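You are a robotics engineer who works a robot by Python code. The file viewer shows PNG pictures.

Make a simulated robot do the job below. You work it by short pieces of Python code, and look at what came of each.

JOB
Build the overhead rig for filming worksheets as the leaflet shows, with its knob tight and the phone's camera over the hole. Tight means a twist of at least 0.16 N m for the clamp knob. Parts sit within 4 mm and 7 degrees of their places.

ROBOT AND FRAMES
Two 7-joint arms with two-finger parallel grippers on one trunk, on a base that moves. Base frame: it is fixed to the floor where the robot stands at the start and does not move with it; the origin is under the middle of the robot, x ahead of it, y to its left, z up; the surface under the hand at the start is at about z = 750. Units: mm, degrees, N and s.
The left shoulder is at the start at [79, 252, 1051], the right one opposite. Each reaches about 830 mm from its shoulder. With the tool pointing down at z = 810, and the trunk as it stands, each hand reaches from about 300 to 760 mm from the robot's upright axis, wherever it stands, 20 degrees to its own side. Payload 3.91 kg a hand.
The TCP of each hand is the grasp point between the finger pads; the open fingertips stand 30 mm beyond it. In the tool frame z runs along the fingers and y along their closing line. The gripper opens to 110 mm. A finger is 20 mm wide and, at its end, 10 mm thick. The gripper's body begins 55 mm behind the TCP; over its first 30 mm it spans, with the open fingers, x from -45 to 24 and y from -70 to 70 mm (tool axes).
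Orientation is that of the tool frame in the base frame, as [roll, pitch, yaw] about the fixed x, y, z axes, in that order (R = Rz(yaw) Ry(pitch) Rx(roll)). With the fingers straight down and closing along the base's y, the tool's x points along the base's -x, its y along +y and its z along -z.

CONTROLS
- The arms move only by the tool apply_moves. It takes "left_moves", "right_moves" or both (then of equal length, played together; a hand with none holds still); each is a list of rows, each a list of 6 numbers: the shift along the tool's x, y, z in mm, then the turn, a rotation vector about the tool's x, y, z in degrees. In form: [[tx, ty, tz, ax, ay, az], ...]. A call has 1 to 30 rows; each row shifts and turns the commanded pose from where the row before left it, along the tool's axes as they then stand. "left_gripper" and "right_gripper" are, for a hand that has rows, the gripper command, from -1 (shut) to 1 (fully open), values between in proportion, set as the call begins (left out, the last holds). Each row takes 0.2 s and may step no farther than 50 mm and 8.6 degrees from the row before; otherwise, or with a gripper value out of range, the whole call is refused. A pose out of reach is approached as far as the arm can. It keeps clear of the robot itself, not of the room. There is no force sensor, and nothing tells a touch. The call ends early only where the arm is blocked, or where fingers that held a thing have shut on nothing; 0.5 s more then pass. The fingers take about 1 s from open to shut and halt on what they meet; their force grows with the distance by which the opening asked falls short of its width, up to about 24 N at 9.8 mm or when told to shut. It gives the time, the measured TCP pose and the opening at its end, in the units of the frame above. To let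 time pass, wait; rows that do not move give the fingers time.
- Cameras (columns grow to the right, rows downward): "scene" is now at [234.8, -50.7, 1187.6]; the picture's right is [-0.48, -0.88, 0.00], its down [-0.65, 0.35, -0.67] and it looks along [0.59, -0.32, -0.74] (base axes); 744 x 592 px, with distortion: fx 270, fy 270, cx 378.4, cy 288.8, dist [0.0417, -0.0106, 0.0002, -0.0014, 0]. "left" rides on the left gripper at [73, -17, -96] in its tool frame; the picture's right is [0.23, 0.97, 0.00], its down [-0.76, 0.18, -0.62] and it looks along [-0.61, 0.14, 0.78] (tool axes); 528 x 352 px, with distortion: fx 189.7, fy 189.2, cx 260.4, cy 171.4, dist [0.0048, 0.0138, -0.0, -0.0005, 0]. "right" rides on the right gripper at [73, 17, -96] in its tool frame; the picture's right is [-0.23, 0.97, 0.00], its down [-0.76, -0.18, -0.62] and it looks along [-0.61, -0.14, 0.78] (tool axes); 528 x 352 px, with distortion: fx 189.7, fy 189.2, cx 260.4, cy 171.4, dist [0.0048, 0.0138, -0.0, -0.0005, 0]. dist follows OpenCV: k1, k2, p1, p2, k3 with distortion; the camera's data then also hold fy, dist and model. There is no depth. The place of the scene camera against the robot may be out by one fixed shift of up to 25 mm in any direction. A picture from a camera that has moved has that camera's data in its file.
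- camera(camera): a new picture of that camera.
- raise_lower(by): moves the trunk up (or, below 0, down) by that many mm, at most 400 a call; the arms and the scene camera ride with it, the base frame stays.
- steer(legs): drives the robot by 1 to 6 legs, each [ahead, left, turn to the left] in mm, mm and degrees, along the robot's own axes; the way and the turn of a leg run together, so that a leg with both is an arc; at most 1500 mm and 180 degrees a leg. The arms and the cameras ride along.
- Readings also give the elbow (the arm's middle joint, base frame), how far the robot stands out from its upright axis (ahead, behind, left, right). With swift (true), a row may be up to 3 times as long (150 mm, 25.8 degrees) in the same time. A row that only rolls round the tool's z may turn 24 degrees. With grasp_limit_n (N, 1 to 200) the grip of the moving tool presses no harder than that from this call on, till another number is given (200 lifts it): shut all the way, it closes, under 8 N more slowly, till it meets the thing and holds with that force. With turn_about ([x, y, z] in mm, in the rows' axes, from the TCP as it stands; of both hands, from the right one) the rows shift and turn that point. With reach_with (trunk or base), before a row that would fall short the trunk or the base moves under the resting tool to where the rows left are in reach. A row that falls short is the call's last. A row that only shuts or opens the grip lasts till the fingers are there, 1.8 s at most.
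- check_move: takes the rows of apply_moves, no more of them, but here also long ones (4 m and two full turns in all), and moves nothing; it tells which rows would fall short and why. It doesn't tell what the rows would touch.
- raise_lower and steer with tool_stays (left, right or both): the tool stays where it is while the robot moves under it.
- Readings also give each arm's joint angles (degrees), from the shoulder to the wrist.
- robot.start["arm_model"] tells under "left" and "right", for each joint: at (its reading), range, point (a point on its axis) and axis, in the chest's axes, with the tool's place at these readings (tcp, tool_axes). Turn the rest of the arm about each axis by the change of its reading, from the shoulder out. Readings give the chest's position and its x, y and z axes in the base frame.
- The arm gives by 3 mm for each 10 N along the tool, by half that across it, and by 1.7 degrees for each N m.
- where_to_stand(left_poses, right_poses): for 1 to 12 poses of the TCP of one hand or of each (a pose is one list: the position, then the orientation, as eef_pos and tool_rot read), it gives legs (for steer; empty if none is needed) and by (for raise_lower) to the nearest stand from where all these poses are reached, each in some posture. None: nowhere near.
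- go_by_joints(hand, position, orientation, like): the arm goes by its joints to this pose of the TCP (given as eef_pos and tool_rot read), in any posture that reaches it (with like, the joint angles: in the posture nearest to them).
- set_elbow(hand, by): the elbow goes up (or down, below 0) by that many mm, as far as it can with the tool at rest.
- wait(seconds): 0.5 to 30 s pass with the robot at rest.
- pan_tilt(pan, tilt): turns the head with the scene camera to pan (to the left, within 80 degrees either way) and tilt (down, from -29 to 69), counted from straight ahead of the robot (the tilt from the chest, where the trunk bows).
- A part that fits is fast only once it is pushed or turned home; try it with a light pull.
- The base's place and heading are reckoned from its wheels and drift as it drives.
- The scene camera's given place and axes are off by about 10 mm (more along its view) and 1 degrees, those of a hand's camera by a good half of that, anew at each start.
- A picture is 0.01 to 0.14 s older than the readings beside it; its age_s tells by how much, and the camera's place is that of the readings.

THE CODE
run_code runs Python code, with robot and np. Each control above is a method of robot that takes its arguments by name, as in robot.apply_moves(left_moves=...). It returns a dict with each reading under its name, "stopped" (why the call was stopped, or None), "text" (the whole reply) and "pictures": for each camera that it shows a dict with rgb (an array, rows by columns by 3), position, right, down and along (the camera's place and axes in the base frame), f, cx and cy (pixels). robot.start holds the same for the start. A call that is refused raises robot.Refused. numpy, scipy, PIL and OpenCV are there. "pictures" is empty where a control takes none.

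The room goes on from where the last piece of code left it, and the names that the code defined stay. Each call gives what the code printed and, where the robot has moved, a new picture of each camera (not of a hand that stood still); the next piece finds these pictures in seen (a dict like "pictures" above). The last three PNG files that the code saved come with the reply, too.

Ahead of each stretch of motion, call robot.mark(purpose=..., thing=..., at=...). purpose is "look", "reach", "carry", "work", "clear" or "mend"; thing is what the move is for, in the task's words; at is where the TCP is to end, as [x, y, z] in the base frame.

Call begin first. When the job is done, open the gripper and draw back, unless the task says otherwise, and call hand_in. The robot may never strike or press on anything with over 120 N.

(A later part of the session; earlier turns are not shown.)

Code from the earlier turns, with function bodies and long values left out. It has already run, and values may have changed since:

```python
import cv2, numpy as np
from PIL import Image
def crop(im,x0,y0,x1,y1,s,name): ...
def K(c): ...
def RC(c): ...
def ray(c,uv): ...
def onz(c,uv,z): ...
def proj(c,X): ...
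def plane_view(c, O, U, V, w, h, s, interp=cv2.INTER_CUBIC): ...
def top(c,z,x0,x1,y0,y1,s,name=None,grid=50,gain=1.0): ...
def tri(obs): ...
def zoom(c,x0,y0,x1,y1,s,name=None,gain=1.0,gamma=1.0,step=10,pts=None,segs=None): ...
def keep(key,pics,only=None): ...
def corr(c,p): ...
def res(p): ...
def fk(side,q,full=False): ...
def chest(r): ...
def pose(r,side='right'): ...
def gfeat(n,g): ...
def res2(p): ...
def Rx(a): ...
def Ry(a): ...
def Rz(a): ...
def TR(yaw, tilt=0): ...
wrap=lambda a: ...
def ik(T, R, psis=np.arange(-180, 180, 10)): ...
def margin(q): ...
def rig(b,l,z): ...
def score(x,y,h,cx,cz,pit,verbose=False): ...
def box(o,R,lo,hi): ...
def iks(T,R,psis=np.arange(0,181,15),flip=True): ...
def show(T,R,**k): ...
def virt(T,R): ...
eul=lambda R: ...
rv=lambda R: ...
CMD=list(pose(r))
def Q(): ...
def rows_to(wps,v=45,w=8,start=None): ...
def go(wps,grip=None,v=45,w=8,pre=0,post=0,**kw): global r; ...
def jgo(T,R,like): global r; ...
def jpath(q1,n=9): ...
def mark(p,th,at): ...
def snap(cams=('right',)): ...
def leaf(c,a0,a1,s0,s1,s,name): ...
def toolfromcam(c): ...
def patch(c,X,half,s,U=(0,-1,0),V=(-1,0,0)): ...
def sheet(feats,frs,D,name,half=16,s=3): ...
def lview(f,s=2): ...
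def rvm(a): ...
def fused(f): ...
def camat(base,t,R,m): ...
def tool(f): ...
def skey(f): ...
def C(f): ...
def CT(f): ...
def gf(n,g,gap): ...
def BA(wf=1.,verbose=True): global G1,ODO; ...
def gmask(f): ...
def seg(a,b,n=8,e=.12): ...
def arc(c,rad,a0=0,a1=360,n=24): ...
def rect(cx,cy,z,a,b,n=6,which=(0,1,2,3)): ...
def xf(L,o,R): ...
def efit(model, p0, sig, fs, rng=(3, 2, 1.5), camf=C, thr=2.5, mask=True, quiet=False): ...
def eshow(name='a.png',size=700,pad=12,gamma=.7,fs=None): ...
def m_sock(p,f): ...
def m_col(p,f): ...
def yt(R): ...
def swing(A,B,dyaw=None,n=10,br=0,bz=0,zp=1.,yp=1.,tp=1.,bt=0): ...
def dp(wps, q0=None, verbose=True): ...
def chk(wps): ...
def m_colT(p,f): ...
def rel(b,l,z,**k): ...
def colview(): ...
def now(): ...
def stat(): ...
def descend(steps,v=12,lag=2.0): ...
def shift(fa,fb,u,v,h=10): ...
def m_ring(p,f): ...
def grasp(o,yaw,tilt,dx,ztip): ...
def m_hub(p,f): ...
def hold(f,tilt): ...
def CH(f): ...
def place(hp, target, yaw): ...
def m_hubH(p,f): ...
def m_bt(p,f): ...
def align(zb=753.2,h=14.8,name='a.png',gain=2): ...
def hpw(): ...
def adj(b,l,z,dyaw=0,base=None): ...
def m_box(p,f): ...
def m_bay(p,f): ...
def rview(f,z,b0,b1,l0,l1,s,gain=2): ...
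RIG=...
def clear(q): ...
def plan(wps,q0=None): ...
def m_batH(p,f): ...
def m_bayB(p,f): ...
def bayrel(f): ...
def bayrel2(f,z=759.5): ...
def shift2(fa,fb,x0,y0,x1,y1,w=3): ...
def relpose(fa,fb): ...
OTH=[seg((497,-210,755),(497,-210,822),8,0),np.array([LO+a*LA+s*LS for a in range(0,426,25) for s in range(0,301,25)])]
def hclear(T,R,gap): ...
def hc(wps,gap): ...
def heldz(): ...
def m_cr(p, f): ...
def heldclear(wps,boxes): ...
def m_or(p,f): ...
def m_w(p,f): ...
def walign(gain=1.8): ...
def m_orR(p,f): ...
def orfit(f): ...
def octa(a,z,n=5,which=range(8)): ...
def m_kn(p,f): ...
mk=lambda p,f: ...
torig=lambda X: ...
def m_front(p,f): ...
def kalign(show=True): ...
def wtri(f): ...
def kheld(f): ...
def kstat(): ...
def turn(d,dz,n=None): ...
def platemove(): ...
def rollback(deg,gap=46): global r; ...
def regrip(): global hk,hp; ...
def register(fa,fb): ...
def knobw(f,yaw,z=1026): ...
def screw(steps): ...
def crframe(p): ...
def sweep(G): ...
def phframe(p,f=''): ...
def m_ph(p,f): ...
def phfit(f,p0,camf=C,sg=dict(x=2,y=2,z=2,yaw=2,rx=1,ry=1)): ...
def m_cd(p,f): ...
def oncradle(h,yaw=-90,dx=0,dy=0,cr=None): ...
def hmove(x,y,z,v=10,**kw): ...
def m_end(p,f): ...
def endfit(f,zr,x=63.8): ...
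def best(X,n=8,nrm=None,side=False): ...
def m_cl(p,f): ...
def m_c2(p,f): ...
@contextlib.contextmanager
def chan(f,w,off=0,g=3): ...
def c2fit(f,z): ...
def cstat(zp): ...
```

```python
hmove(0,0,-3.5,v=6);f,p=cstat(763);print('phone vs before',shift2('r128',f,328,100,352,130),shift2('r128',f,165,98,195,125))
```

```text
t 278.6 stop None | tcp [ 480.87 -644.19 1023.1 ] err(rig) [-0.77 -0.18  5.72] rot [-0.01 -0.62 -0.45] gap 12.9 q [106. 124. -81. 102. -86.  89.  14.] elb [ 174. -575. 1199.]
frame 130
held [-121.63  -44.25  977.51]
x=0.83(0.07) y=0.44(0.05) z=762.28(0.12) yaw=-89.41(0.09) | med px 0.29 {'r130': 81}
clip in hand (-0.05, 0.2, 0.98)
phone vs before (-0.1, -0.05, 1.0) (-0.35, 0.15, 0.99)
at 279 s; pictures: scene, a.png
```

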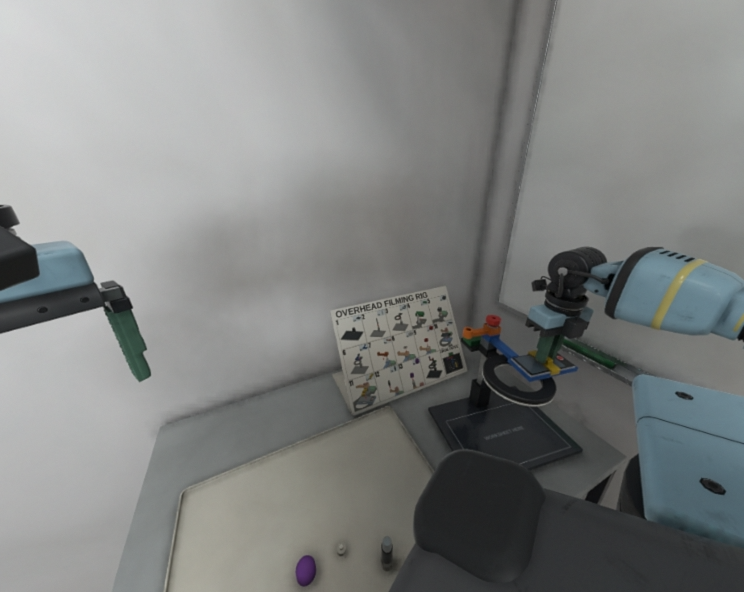

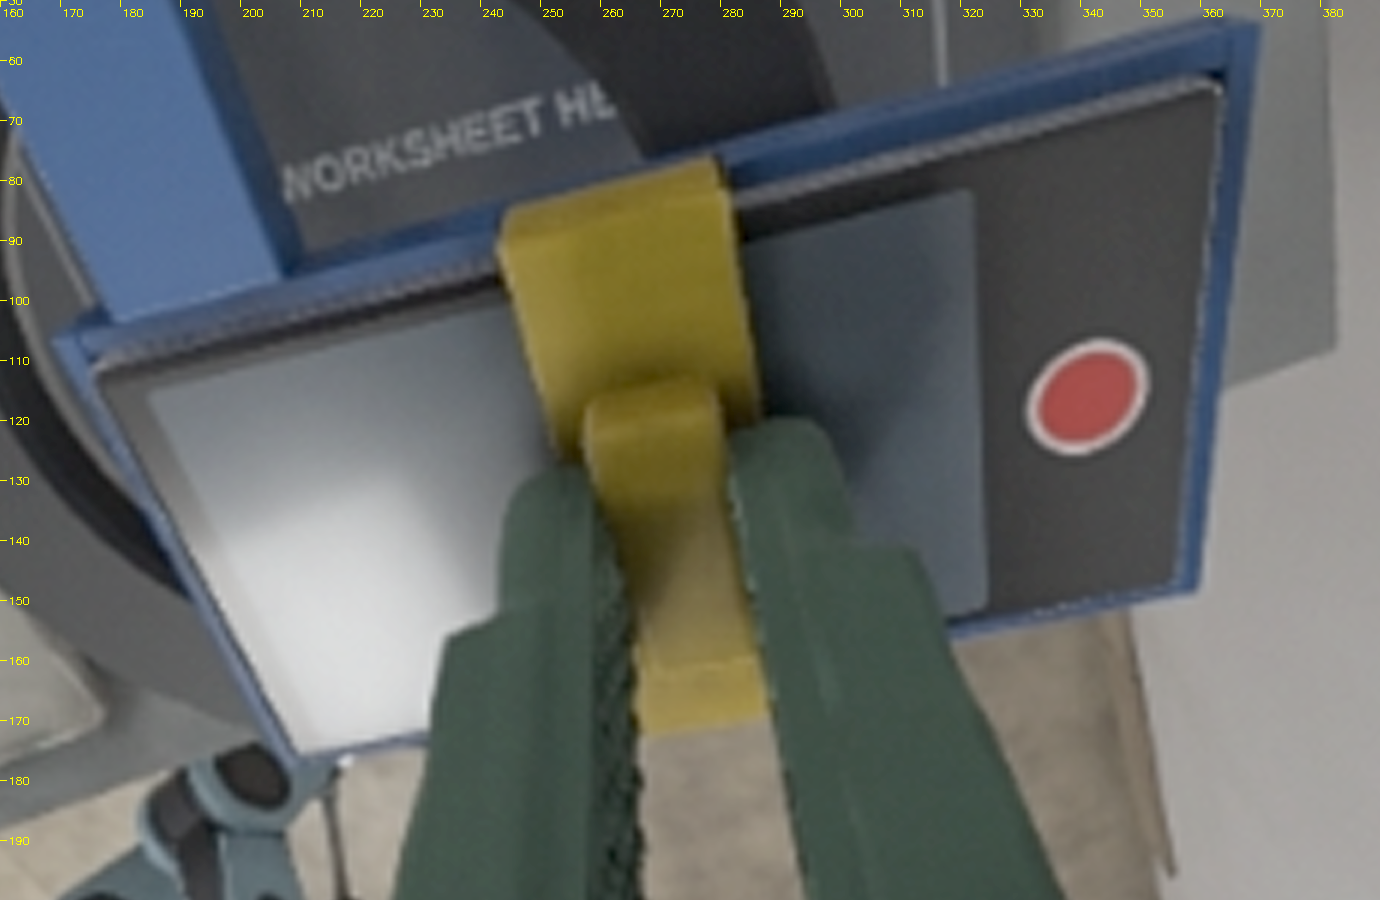

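```python
hmove(0,0,11,v=8);f,p=cstat(761.5);print('phone vs before',shift2('r128',f,328,100,352,130),shift2('r128',f,165,98,195,125))
```

```text
t 279.4 stop None | tcp [ 481.23 -644.2  1028.35] err(rig) [ 0.01 -0.07 -0.02] rot [-0.13  0.36 -0.51] gap 12.9 q [105. 124. -80. 102. -85.  91.  14.] elb [ 172. -574. 1201.]
frame 131
held [-122.07  -44.24  982.72]
x=0.76(0.08) y=0.24(0.04) z=762.39(0.11) yaw=-89.79(0.10) | med px 0.23 {'r131': 84}
clip in hand (0.0, 0.1, 0.97)
phone vs before (0.15, 0.65, 1.0) (1.4, -0.9, 0.94)
at 279 s; pictures: scene, right, a.png
```

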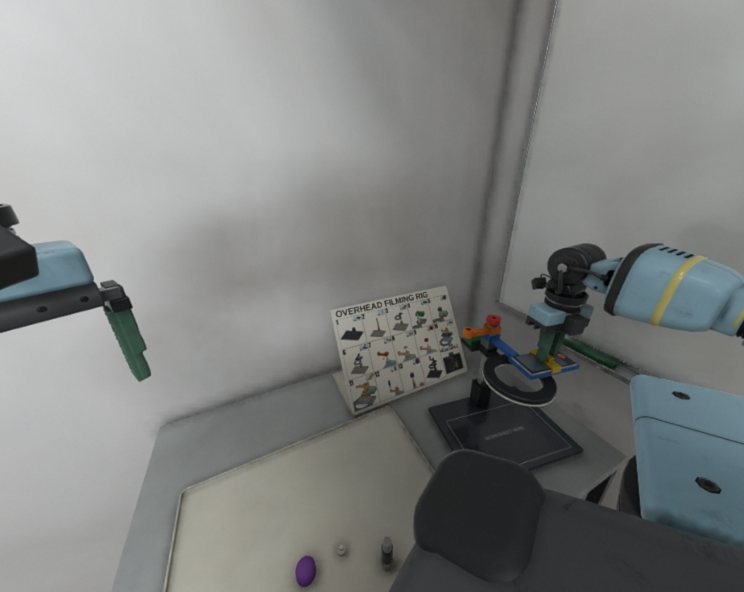

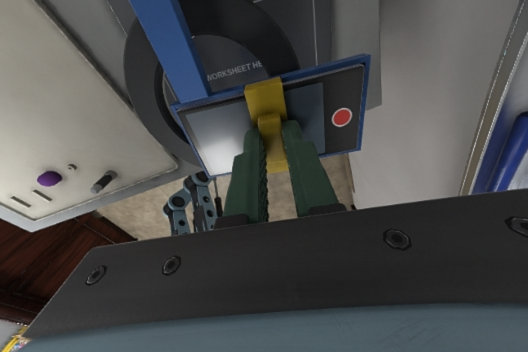

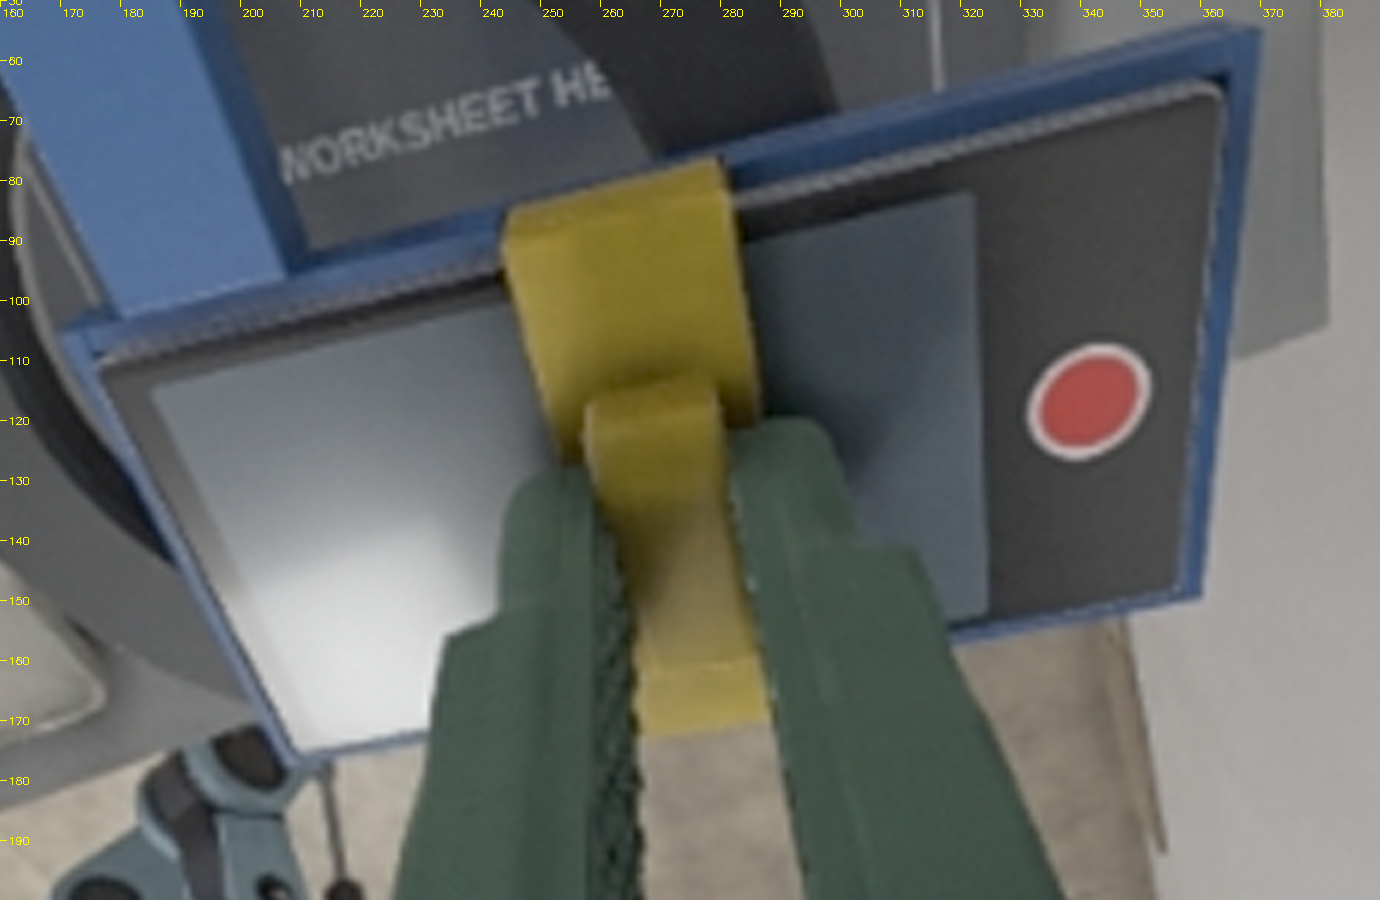

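```python
mark('clear','clip',CMD[0]+[0,0,35])
go([(CMD[0]+[0,0,-2.5],CMD[1])],grip=42,post=1);k=snap(('right','scene'))
c=np.array([497,-210,788.]);b=best(c,16);print(b)
fs=['r110','r111','r37','r38','r45','r28','r124','r113',f's{k}']
def crop(f,c,h,s=480):
    u=proj(C(f),c)[0];hh=h*190/np.linalg.norm(C(f)['position']-c)*(1.7 if f[0]=='s' else 1.25);return zoom(C(f),*(u-hh),*(u+hh+2),s/2/hh,gamma=.6,step=20)[:s,:s]
Image.fromarray(np.vstack([np.hstack([crop(f,c,50) for f in fs[i:i+3]]) for i in(0,3,6)])).save('c.png')
```

```text
t 280.0 stop None | tcp [ 478.67 -643.88 1028.53] err(rig) [-2.51 -0.66  2.66] rot [ 0.17 -0.23 -0.03] gap 42.1 q [105. 124. -80. 102. -85.  90.  13.] elb [ 172. -574. 1198.]
frame 132
[(np.float64(1.74), 'r47'), (np.float64(1.73), 'r45'), (np.float64(0.85), 'r37'), (np.float64(0.77), 'r39'), (np.float64(0.54), 'r105'), (np.float64(0.53), 'r83'), (np.float64(0.43), 'r130'), (np.float64(0.42), 'r132'), (np.float64(0.42), 'r131'), (np.float64(0.42), 'r128'), (np.float64(0.42), 'r127'), (np.float64(0.41), 'r126'), (np.float64(0.4), 'r125'), (np.float64(0.4), 'r124'), (np.float64(0.38), 'r86'), (np.float64(0.36), 'r35')]
at 280 s; pictures: scene, right, c.png
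```

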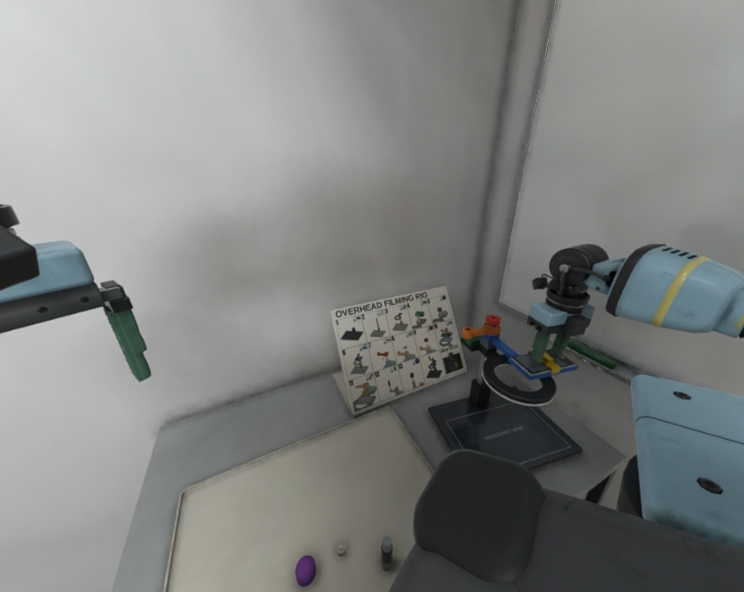

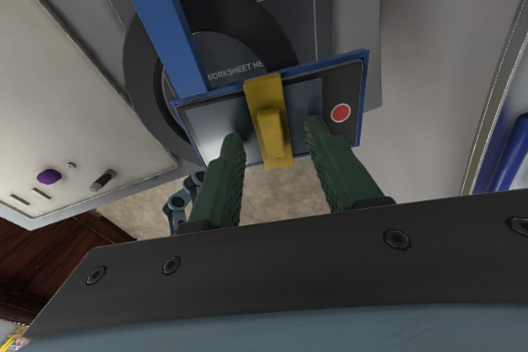

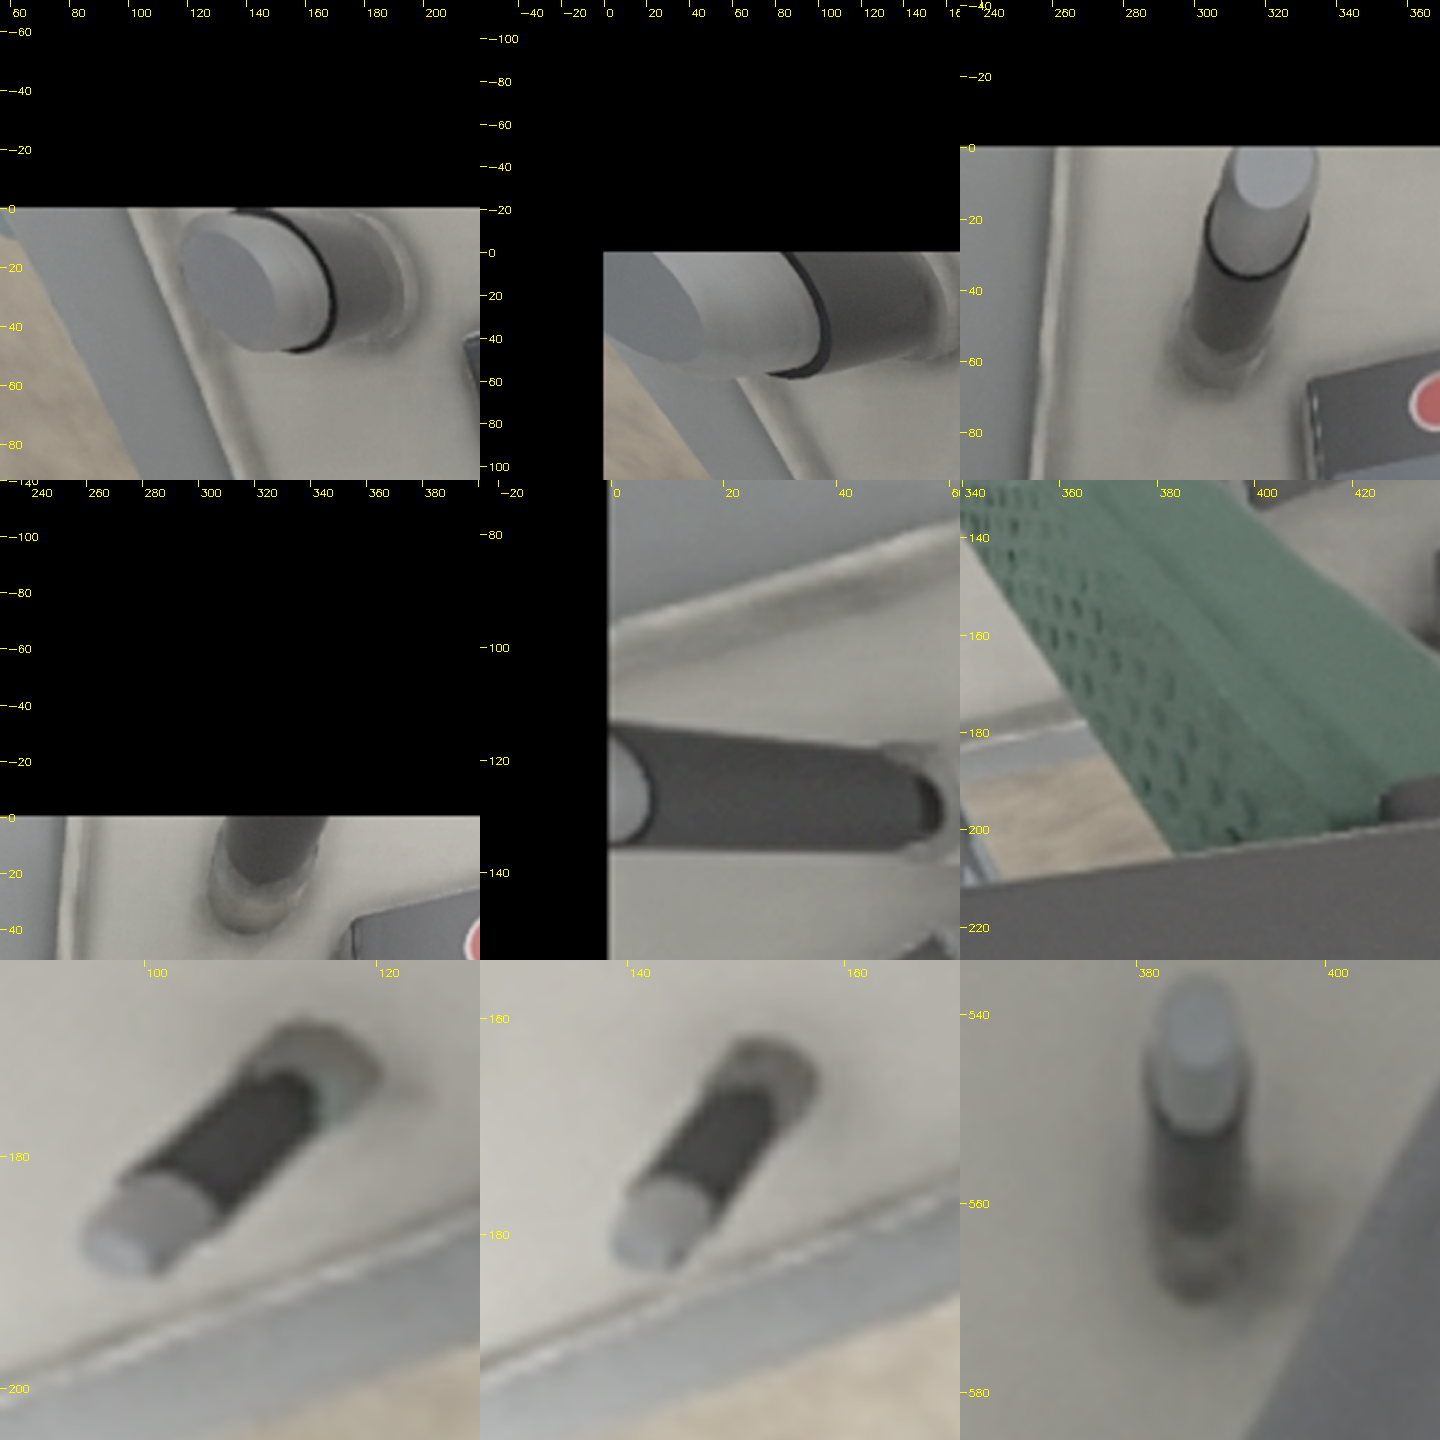

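```python
print(tri([(C('r110'),(133.5,26)),(C('r37'),(321.5,6)),(C('r124'),(97.8,188.3)),(C('r113'),(141.8,181))]))
def cylm(c,r_,z0,z1,n=8):
    # silhouette lines of a z-axis cylinder seen from c (local)
    a=np.arctan2(c[1],c[0]);d=np.arccos(min(.999,r_/np.hypot(*c[:2])))
    return [seg((r_*np.cos(a+s*d),r_*np.sin(a+s*d),z0),(r_*np.cos(a+s*d),r_*np.sin(a+s*d),z1),n) for s in(-1,1)]
def farc(c,r_,z,h=70,n=9):
    a=np.arctan2(c[1],c[0])+np.radians(np.linspace(-h,h,n));return np.c_[r_*np.cos(a),r_*np.sin(a),0*a+z]
def m_mic(p,f,camf=C):
    o=np.array([p['x']+p.get('dx'+f,0),p['y']+p.get('dy'+f,0),p['z']]);R=rvm([p['rx'],p['ry'],0]);c=R.T@(camf(f)['position']-o)
    return xf(cylm(c,p['rb'],0,-p['L'],10)+[farc(c,p['rh'],0),farc(c,p['rb'],-p['L'],55),farc(c,p['rt'],p['H'],170,16)],o,R)
fs=['r110','r111','r37','r38','r45','r124','r113','r132','r105'];p0=dict(x=497,y=-210,z=807,rx=0,ry=0,rb=9.5,rh=8.3,rt=7.3,L=36,H=17);sg=dict(x=3,y=3,z=4,rx=2,ry=2,rb=1,rh=1,rt=1,L=4,H=3)
for f in fs:
    for a in('dx','dy'): p0[a+f]=0;sg[a+f]=.5
MC=efit(m_mic,p0,sg,fs,rng=(5,4,3,2,1.5,1));eshow('a.png',480)
```

```text
(array([ 505.07, -216.52,  815.38]), [array([-0.7, -0.8]), array([-0. ,  1.3]), array([ 0.2, -0.1]), array([-0.3,  0.2])])
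x=503.04(0.66) y=-213.37(0.39) z=798.02(0.39) rx=4.32(0.23) ry=0.51(0.20) rb=9.09(0.06) rh=5.98(0.23) rt=9.77(0.19) L=32.91(0.36) H=28.28(0.47) dxr110=-9.67(0.67) dyr110=2.96(0.41) dxr111=-13.33(0.67) dyr111=-0.99(0.40) dxr37=-10.79(0.70) dyr37=4.84(0.46) dxr38=-1.46(0.86) dyr38=3.65(0.77) dxr45=-9.64(0.68) dyr45=0.02(0.50) dxr124=1.99(0.66) dyr124=0.40(0.57) dxr113=1.33(0.66) dyr113=0.18(0.47) dxr132=1.68(0.66) dyr132=-1.19(0.62) dxr105=-0.22(0.61) dyr105=-0.48(0.63) | med px 0.11 {'r110': 9, 'r111': 7, 'r37': 8, 'r38': 3, 'r45': 12, 'r124': 44, 'r113': 49, 'r132': 46, 'r105': 35}
at 280 s; pictures: a.png
```

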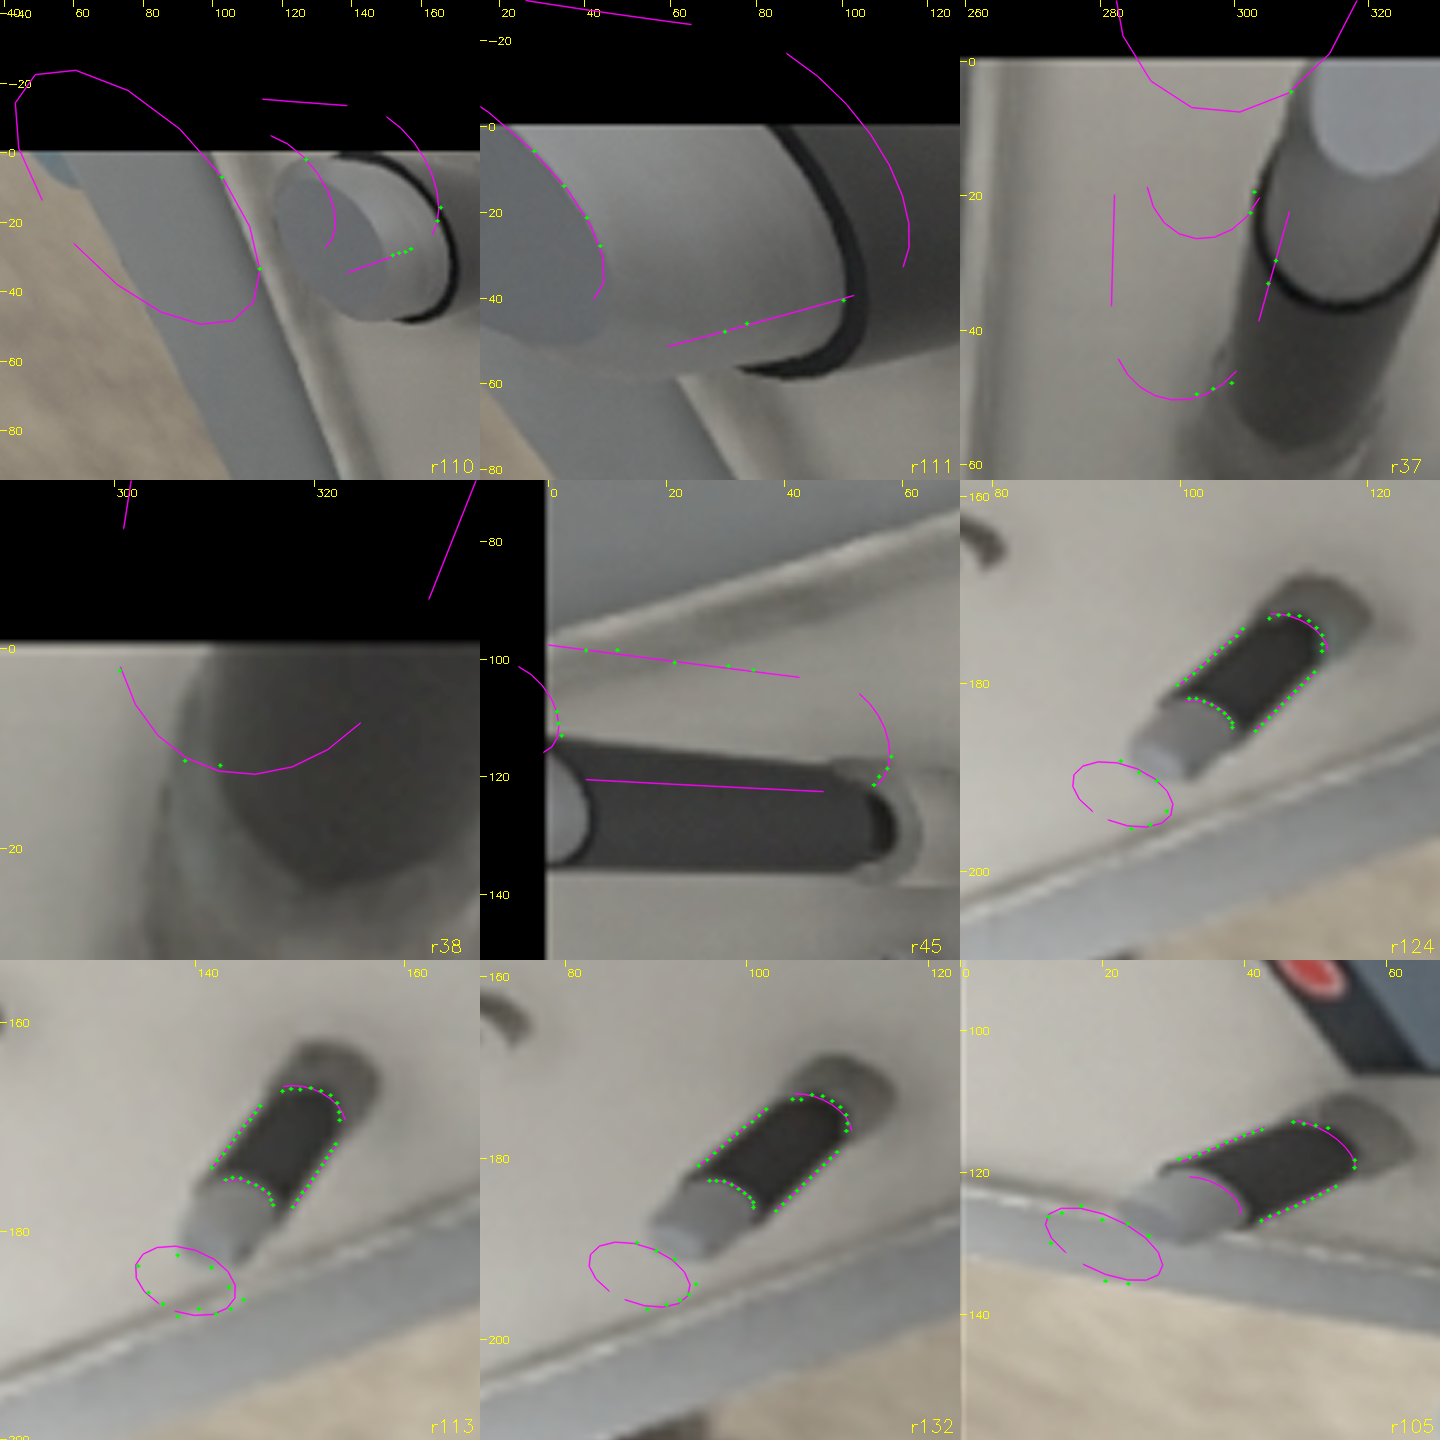

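```python
p0.update(x=505,y=-215.6,z=799,rx=3,ry=0,rb=9,rh=7.8,rt=6.7,L=33,H=16.4)
MC=efit(m_mic,p0,sg,fs,rng=(3,2,1.5,1,1));eshow('a.png',480)
```

```text
x=505.34(0.31) y=-215.90(0.31) z=801.62(0.28) rx=0.84(0.14) ry=-0.06(0.13) rb=9.20(0.04) rh=8.15(0.09) rt=5.90(0.05) L=32.91(0.20) H=14.73(0.16) dxr110=0.65(0.34) dyr110=0.39(0.32) dxr111=0.33(0.36) dyr111=-0.96(0.31) dxr37=-0.02(0.32) dyr37=0.05(0.32) dxr38=0.91(0.35) dyr38=-0.63(0.36) dxr45=1.17(0.37) dyr45=0.22(0.53) dxr124=-0.19(0.32) dyr124=0.15(0.42) dxr113=-0.41(0.34) dyr113=0.57(0.47) dxr132=-0.45(0.34) dyr132=-1.37(0.51) dxr105=-0.61(0.35) dyr105=-1.89(0.44) | med px 0.13 {'r110': 20, 'r111': 18, 'r37': 47, 'r38': 11, 'r45': 34, 'r124': 50, 'r113': 50, 'r132': 50, 'r105': 51}
at 280 s; pictures: a.png
```

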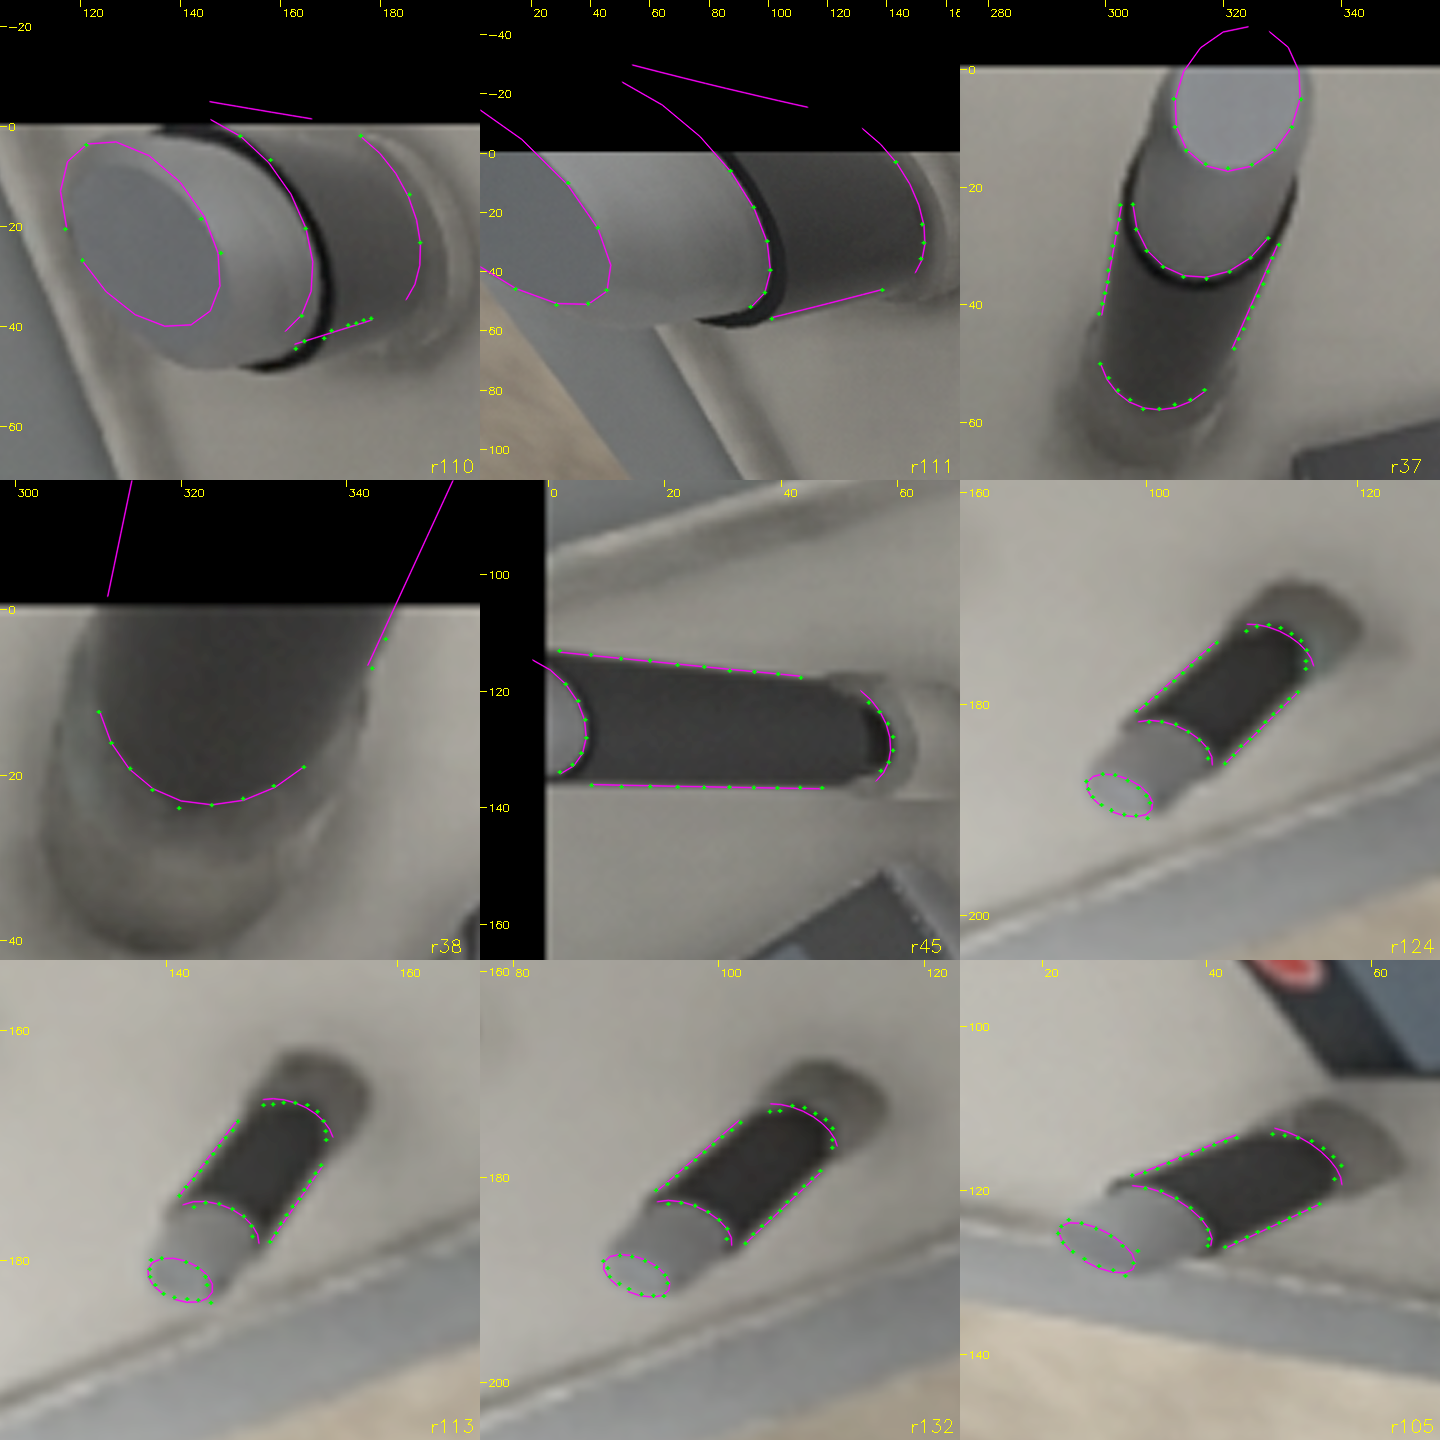

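```python
OTH[0]=np.array([[505.5,-216,z] for z in np.linspace(755,816,8)]);RIG.append(np.array([rig(b,-44,1006) for b in(-137,-121,-105)]))
up=(CMD[0]+[0,0,25],CMD[1],25)
for y0,tl in((50,0),(30,-8),(20,-12)):
    print('---',y0,tl);G=grasp([505.5,-215.9],y0,tl,10*np.tan(np.radians(tl)),780);H=(G[0]+[0,0,52],G[1])
    W=[up]+swing(up,H,None,8,zp=2,bz=12,br=25)+[G];h=plan(W,Q());chk(W);hc(W,42)
    P=grasp(rig(-1,69.7,0),-20,tl,0,1031);sweep(P)
```

```text
--- 50 0
margin [22, 27, 31, 31, 25, 19, 13, 8, 5, 10] 
psi [70, 75, 80, 85, 85, 80, 75, 75, 75, 75] maxstep 14 
clear [166, 154, 153, 165, 177, 134, 86, 48, 26, 28] 
end q [  45.   63.  -52.  134. -126.   89.   25.]
10 every row is in reach
hand clear [26, 31, 38, 67, 106, 154, 129, 67, 26, 21]
50 [ -9.  83.  53.  86. -98. 110.  24.] m 5 elb [ 345. -571. 1149.] clr 109
60 [109.  96. -73.  86. -91. 103.  25.] m 12 elb [ 335. -574. 1182.] clr 134
70 [ 67. 100. -39.  86. -84.  96.  24.] m 19 elb [ 329. -573. 1215.] clr 143
80 [ 50. 105. -30.  86. -77.  89.  23.] m 26 elb [ 327. -567. 1249.] clr 149
90 [ 40. 111. -27.  86. -69.  82.  21.] m 33 elb [ 330. -557. 1281.] clr 151
100 [ 32. 117. -28.  86. -62.  76.  18.] m 30 elb [ 335. -543. 1311.] clr 151
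110 [ 26. 122. -30.  86. -53.  70.  14.] m 25 elb [ 345. -525. 1339.] clr 151
120 [ 20. 128. -33.  86. -44.  65.   9.] m 19 elb [ 358. -505. 1363.] clr 151
130 [ 14. 133. -36.  86. -34.  60.   3.] m 14 elb [ 374. -482. 1382.] clr 150
--- 30 -8
margin [22, 26, 25, 23, 21, 19, 17, 13, 10, 15] 
psi [70, 75, 75, 75, 75, 75, 75, 75, 75, 75] maxstep 10 
clear [166, 152, 151, 163, 142, 114, 79, 42, 26, 24] 
end q [  53.   60.  -57.  129. -118.   95.   45.]
10 every row is in reach
hand clear [26, 31, 38, 66, 104, 153, 130, 68, 26, 21]
60 [ 60.  91. -24.  77. -89. 110.  22.] m 5 elb [ 364. -565. 1183.] clr 126
70 [ 35.  97.  -7.  77. -82. 104.  21.] m 11 elb [ 359. -565. 1213.] clr 137
80 [ 30. 103. -10.  77. -74.  97.  20.] m 18 elb [ 358. -560. 1243.] clr 145
90 [ 25. 108. -13.  77. -67.  91.  18.] m 24 elb [ 359. -551. 1272.] clr 149
100 [ 21. 114. -17.  77. -59.  86.  15.] m 29 elb [ 365. -539. 1299.] clr 149
110 [ 16. 120. -21.  77. -51.  80.  11.] m 27 elb [ 373. -523. 1324.] clr 149
120 [ 12. 125. -26.  77. -43.  76.   7.] m 22 elb [ 384. -505. 1346.] clr 149
130 [  7. 131. -30.  77. -33.  72.   1.] m 16 elb [ 398. -484. 1363.] clr 149
--- 20 -12
margin [22, 26, 24, 21, 19, 18, 16, 15, 13, 18] 
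psi [70, 75, 75, 75, 75, 75, 75, 75, 75, 75] maxstep 10 
clear [166, 151, 150, 159, 141, 113, 78, 43, 27, 24] 
end q [  55.   60.  -58.  126. -114.   96.   53.]
10 every row is in reach
hand clear [26, 30, 36, 64, 98, 148, 132, 69, 26, 21]
60 [127.  88. -91.  72. -89. 114.  20.] m 1 elb [ 379. -560. 1183.] clr 121
60 [-53.  92.  89.  72. -89. 114.  20.] m 1 elb [ 379. -560. 1183.] clr 121
70 [ 10.  96.  18.  72. -81. 108.  20.] m 7 elb [ 374. -559. 1211.] clr 132
80 [ 16. 102.   3.  72. -74. 102.  18.] m 13 elb [ 373. -555. 1239.] clr 141
90 [ 16. 108.  -5.  72. -66.  96.  16.] m 19 elb [ 375. -547. 1266.] clr 147
100 [ 14. 113. -11.  72. -59.  90.  13.] m 25 elb [ 380. -536. 1292.] clr 148
110 [ 11. 119. -16.  72. -50.  85.  10.] m 28 elb [ 387. -521. 1315.] clr 148
120 [  7. 124. -22.  72. -42.  81.   6.] m 23 elb [ 398. -504. 1336.] clr 148
130 [  3. 129. -27.  72. -33.  77.   1.] m 18 elb [ 411. -484. 1352.] clr 148
at 280 s; pictures: scene
```

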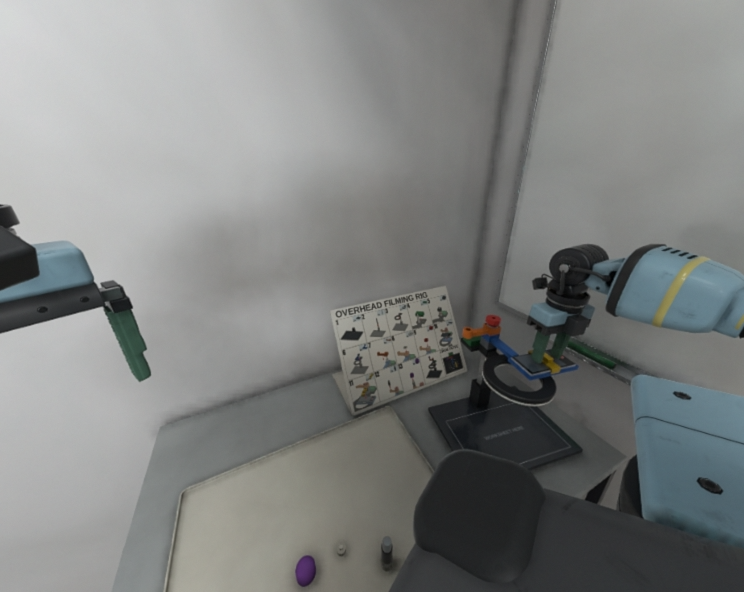

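```python
G=grasp([505.6,-215.9],35,-6,-1,780);H=(G[0]+[0,0,48],G[1])
W=[up]+swing(up,H,None,8,zp=2,bz=12,br=25);hc(W,42)
if plan(W):
    mark('reach','microphone',G[0]);go(W,grip=38);k=snap(('right','scene'));f=f'r{k}';print('arm clear',clear(Q()))
    M0={a:b for a,b in MC.items() if a[0]!='d'};p=efit(m_mic,M0,dict(x=2,y=2,z=1,rx=1,ry=1,L=2),[f],rng=(3,2,1.5,1));eshow()
```

```text
hand clear [26, 31, 38, 66, 105, 154, 127, 65, 24]
margin [22, 27, 29, 28, 26, 20, 16, 12, 9] 
psi [70, 75, 80, 80, 80, 75, 75, 75, 75] maxstep 12 
clear [166, 152, 152, 163, 158, 114, 80, 42, 25] 
end q [  57.   63.  -55.  135. -113.   98.   43.]
9 every row is in reach
t 283.9 stop None | tcp [ 508.2  -213.88  863.04] err(rig) [0.52 1.04 5.2 ] rot [ 0.24 -0.28 -0.15] gap 38.0 q [  85.   67.  -86.  135. -108.   86.   48.] elb [ 463. -502. 1104.]
frame 133
arm clear 58.48935686546869
x=505.26(0.30) y=-216.95(0.19) z=801.20(0.74) rx=0.10(0.35) ry=-0.45(0.52) L=40.39(1.22) | med px 0.11 {'r133': 49}
at 284 s; pictures: scene, right, a.png
```

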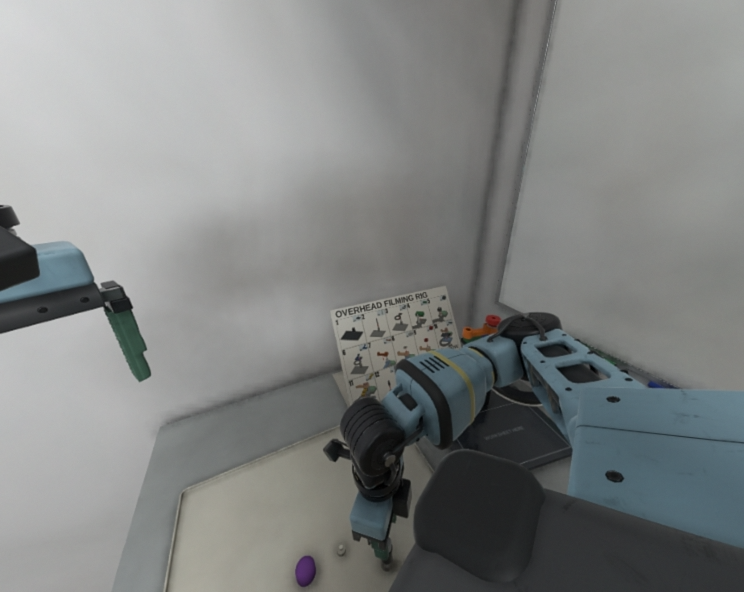

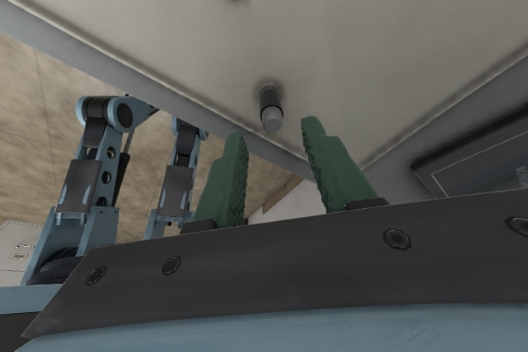

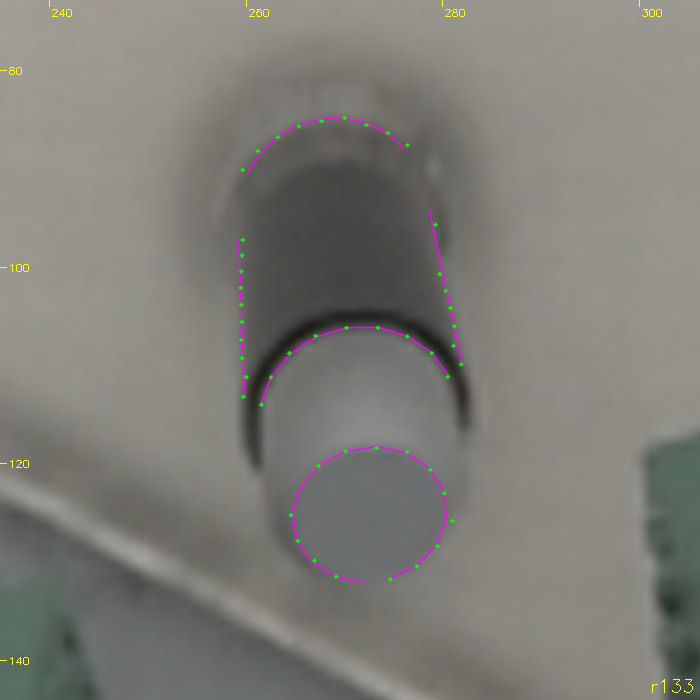

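```python
G=grasp([505.2,-217.1],35,-6,-1,779);go([G],v=25);k=snap();f=f'r{k}';print('arm clear',clear(Q()))
M0.update(L=28.5,x=505.3,y=-216.6,rx=.3);p=efit(m_mic,M0,dict(x=2,y=2,z=.6,rx=1,ry=1,L=2),[f],rng=(3,2,1.5,1));eshow()
t,R=fused(f);print('mic axis z=791 in tool',R.T@([p['x'],p['y'],791]-t))
```

```text
t 284.8 stop None | tcp [ 507.9  -215.2   811.84] err(rig) [0.66 0.96 3.01] rot [ 0.1  -0.12 -0.19] gap 38.0 q [  82.   65.  -91.  130. -115.   81.   48.] elb [ 464. -492. 1087.]
frame 134
arm clear 49.04331967216042
x=505.38(0.22) y=-217.09(0.13) z=801.58(0.35) rx=-0.07(0.29) ry=0.25(0.49) L=31.18(0.61) | med px 0.09 {'r134': 49}
mic axis z=791 in tool [-1.01  0.09 21.06]
at 285 s; pictures: scene, right, a.png
```

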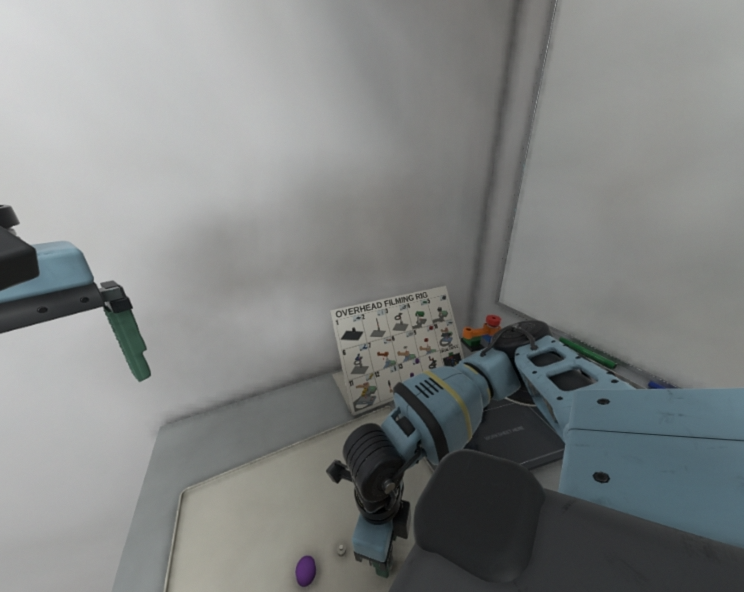

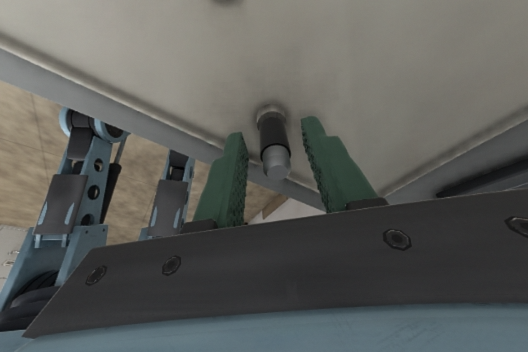

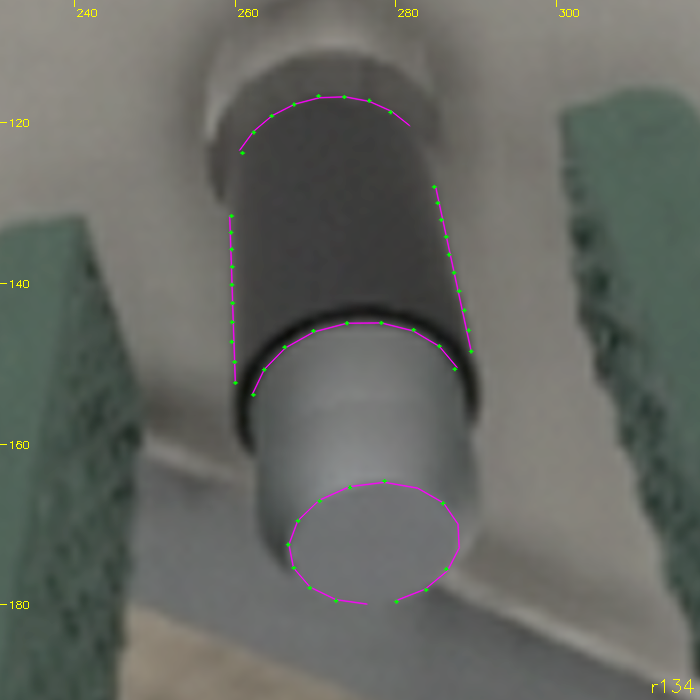

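```python
M0=p;go([],grip=0,pre=1);k=snap();f=f'r{k}';hold(f,-6)
mh=lambda p,f:m_mic(p,f,CH)
MH=efit(mh,{**M0,'x':0,'y':0,'rx':0,'ry':0},dict(x=2,y=2,z=.5,rx=1,ry=1),[f],rng=(3,2,1.5,1),camf=CH,mask=False);eshow()
def m_hole(p,f): return xf([arc((0,0,0),p['ri'],n=20),arc((0,0,0),p['ro'],n=24)],[p['x'],p['y'],p['z']],np.eye(3))
o=rig(-1,69.7,1020)
for fs in(['r102','r103','r104','r105','r106','r107','r100'],['r102'],['r103'],['r104']):
    q=efit(m_hole,dict(x=o[0],y=o[1],z=1020,ri=6.15,ro=11.4),dict(x=2,y=2,z=2 if len(fs)>1 else .1,ri=.3,ro=.3),fs,rng=(2,1.5,1));print(torig([q['x'],q['y'],q['z']]))
hp=np.array([MH['x'],0,753.4])
up=(CMD[0]+[0,0,30],CMD[1],12);Hh=place(hp,rig(-1.5,69.7,1045),0)
W=[up]+swing(up,Hh,None,8,zp=2.2,bz=8,br=25)+[(*place(hp,rig(-1.5,69.7,1024),0),12)];hc(W,18);heldclear(W[1:],[([-9,-9,0],[9,9,63])]);plan(W)
```

```text
t 285.3 stop None | tcp [ 506.99 -215.24  812.42] err(rig) [-0.18  0.61  3.58] rot [ 0.1  -0.1  -0.18] gap 17.7 q [  82.   66.  -91.  130. -115.   81.   48.] elb [ 464. -493. 1083.]
frame 135
tip z 782.57665104369 tilt -5.862559295735713
x=0.69(0.29) y=0.13(0.06) z=801.58(0.40) rx=0.20(0.17) ry=0.21(0.25) | med px 0.11 {'r135': 43}
x=636.64(0.05) y=-579.94(0.06) z=1018.70(0.09) ri=6.08(0.04) ro=11.52(0.04) | med px 0.31 {'r102': 44, 'r103': 11, 'r104': 11, 'r105': 27, 'r106': 15, 'r107': 15, 'r100': 42}
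[  -0.15   70.08 1018.7 ]
x=635.86(0.08) y=-580.07(0.05) z=1020.00(0.10) ri=6.17(0.04) ro=11.41(0.05) | med px 0.12 {'r102': 43}
[  -0.84   69.68 1020.  ]
x=635.67(0.04) y=-581.02(0.05) z=1020.00(0.10) ri=6.25(0.04) ro=11.54(0.04) | med px 0.09 {'r103': 30}
[  -0.69   68.72 1020.  ]
x=636.70(0.03) y=-581.52(0.04) z=1020.00(0.10) ri=6.19(0.03) ro=11.47(0.04) | med px 0.07 {'r104': 34}
[   0.45   68.61 1020.  ]
hand clear [8, 69, 145, 196, 167, 132, 89, 59, 43, 30]
held clear [51, 129, 199, 192, 142, 91, 43, 25, 4]
margin [11, 13, 9, 0, 32, 30, 28, 28, 28, 30] 
psi [85, 80, 70, 60, 100, 100, 100, 100, 100, 100] maxstep 66 
clear [39, 55, 56, 55, 229, 228, 222, 212, 193, 173] 
end q [ 24. 117. -19.  80. -60.  85.  -4.]
13 right hand would fall short: row 11 (row 11: joint 1, 6 at its end (1 is at the shoulder); short by 26.0 mm and 2.0 degrees; another posture of the arm reaches the last pose; with reach_with the robot looks for a place from which the rows are in reach)
at 285 s; pictures: scene, right, a.png
```

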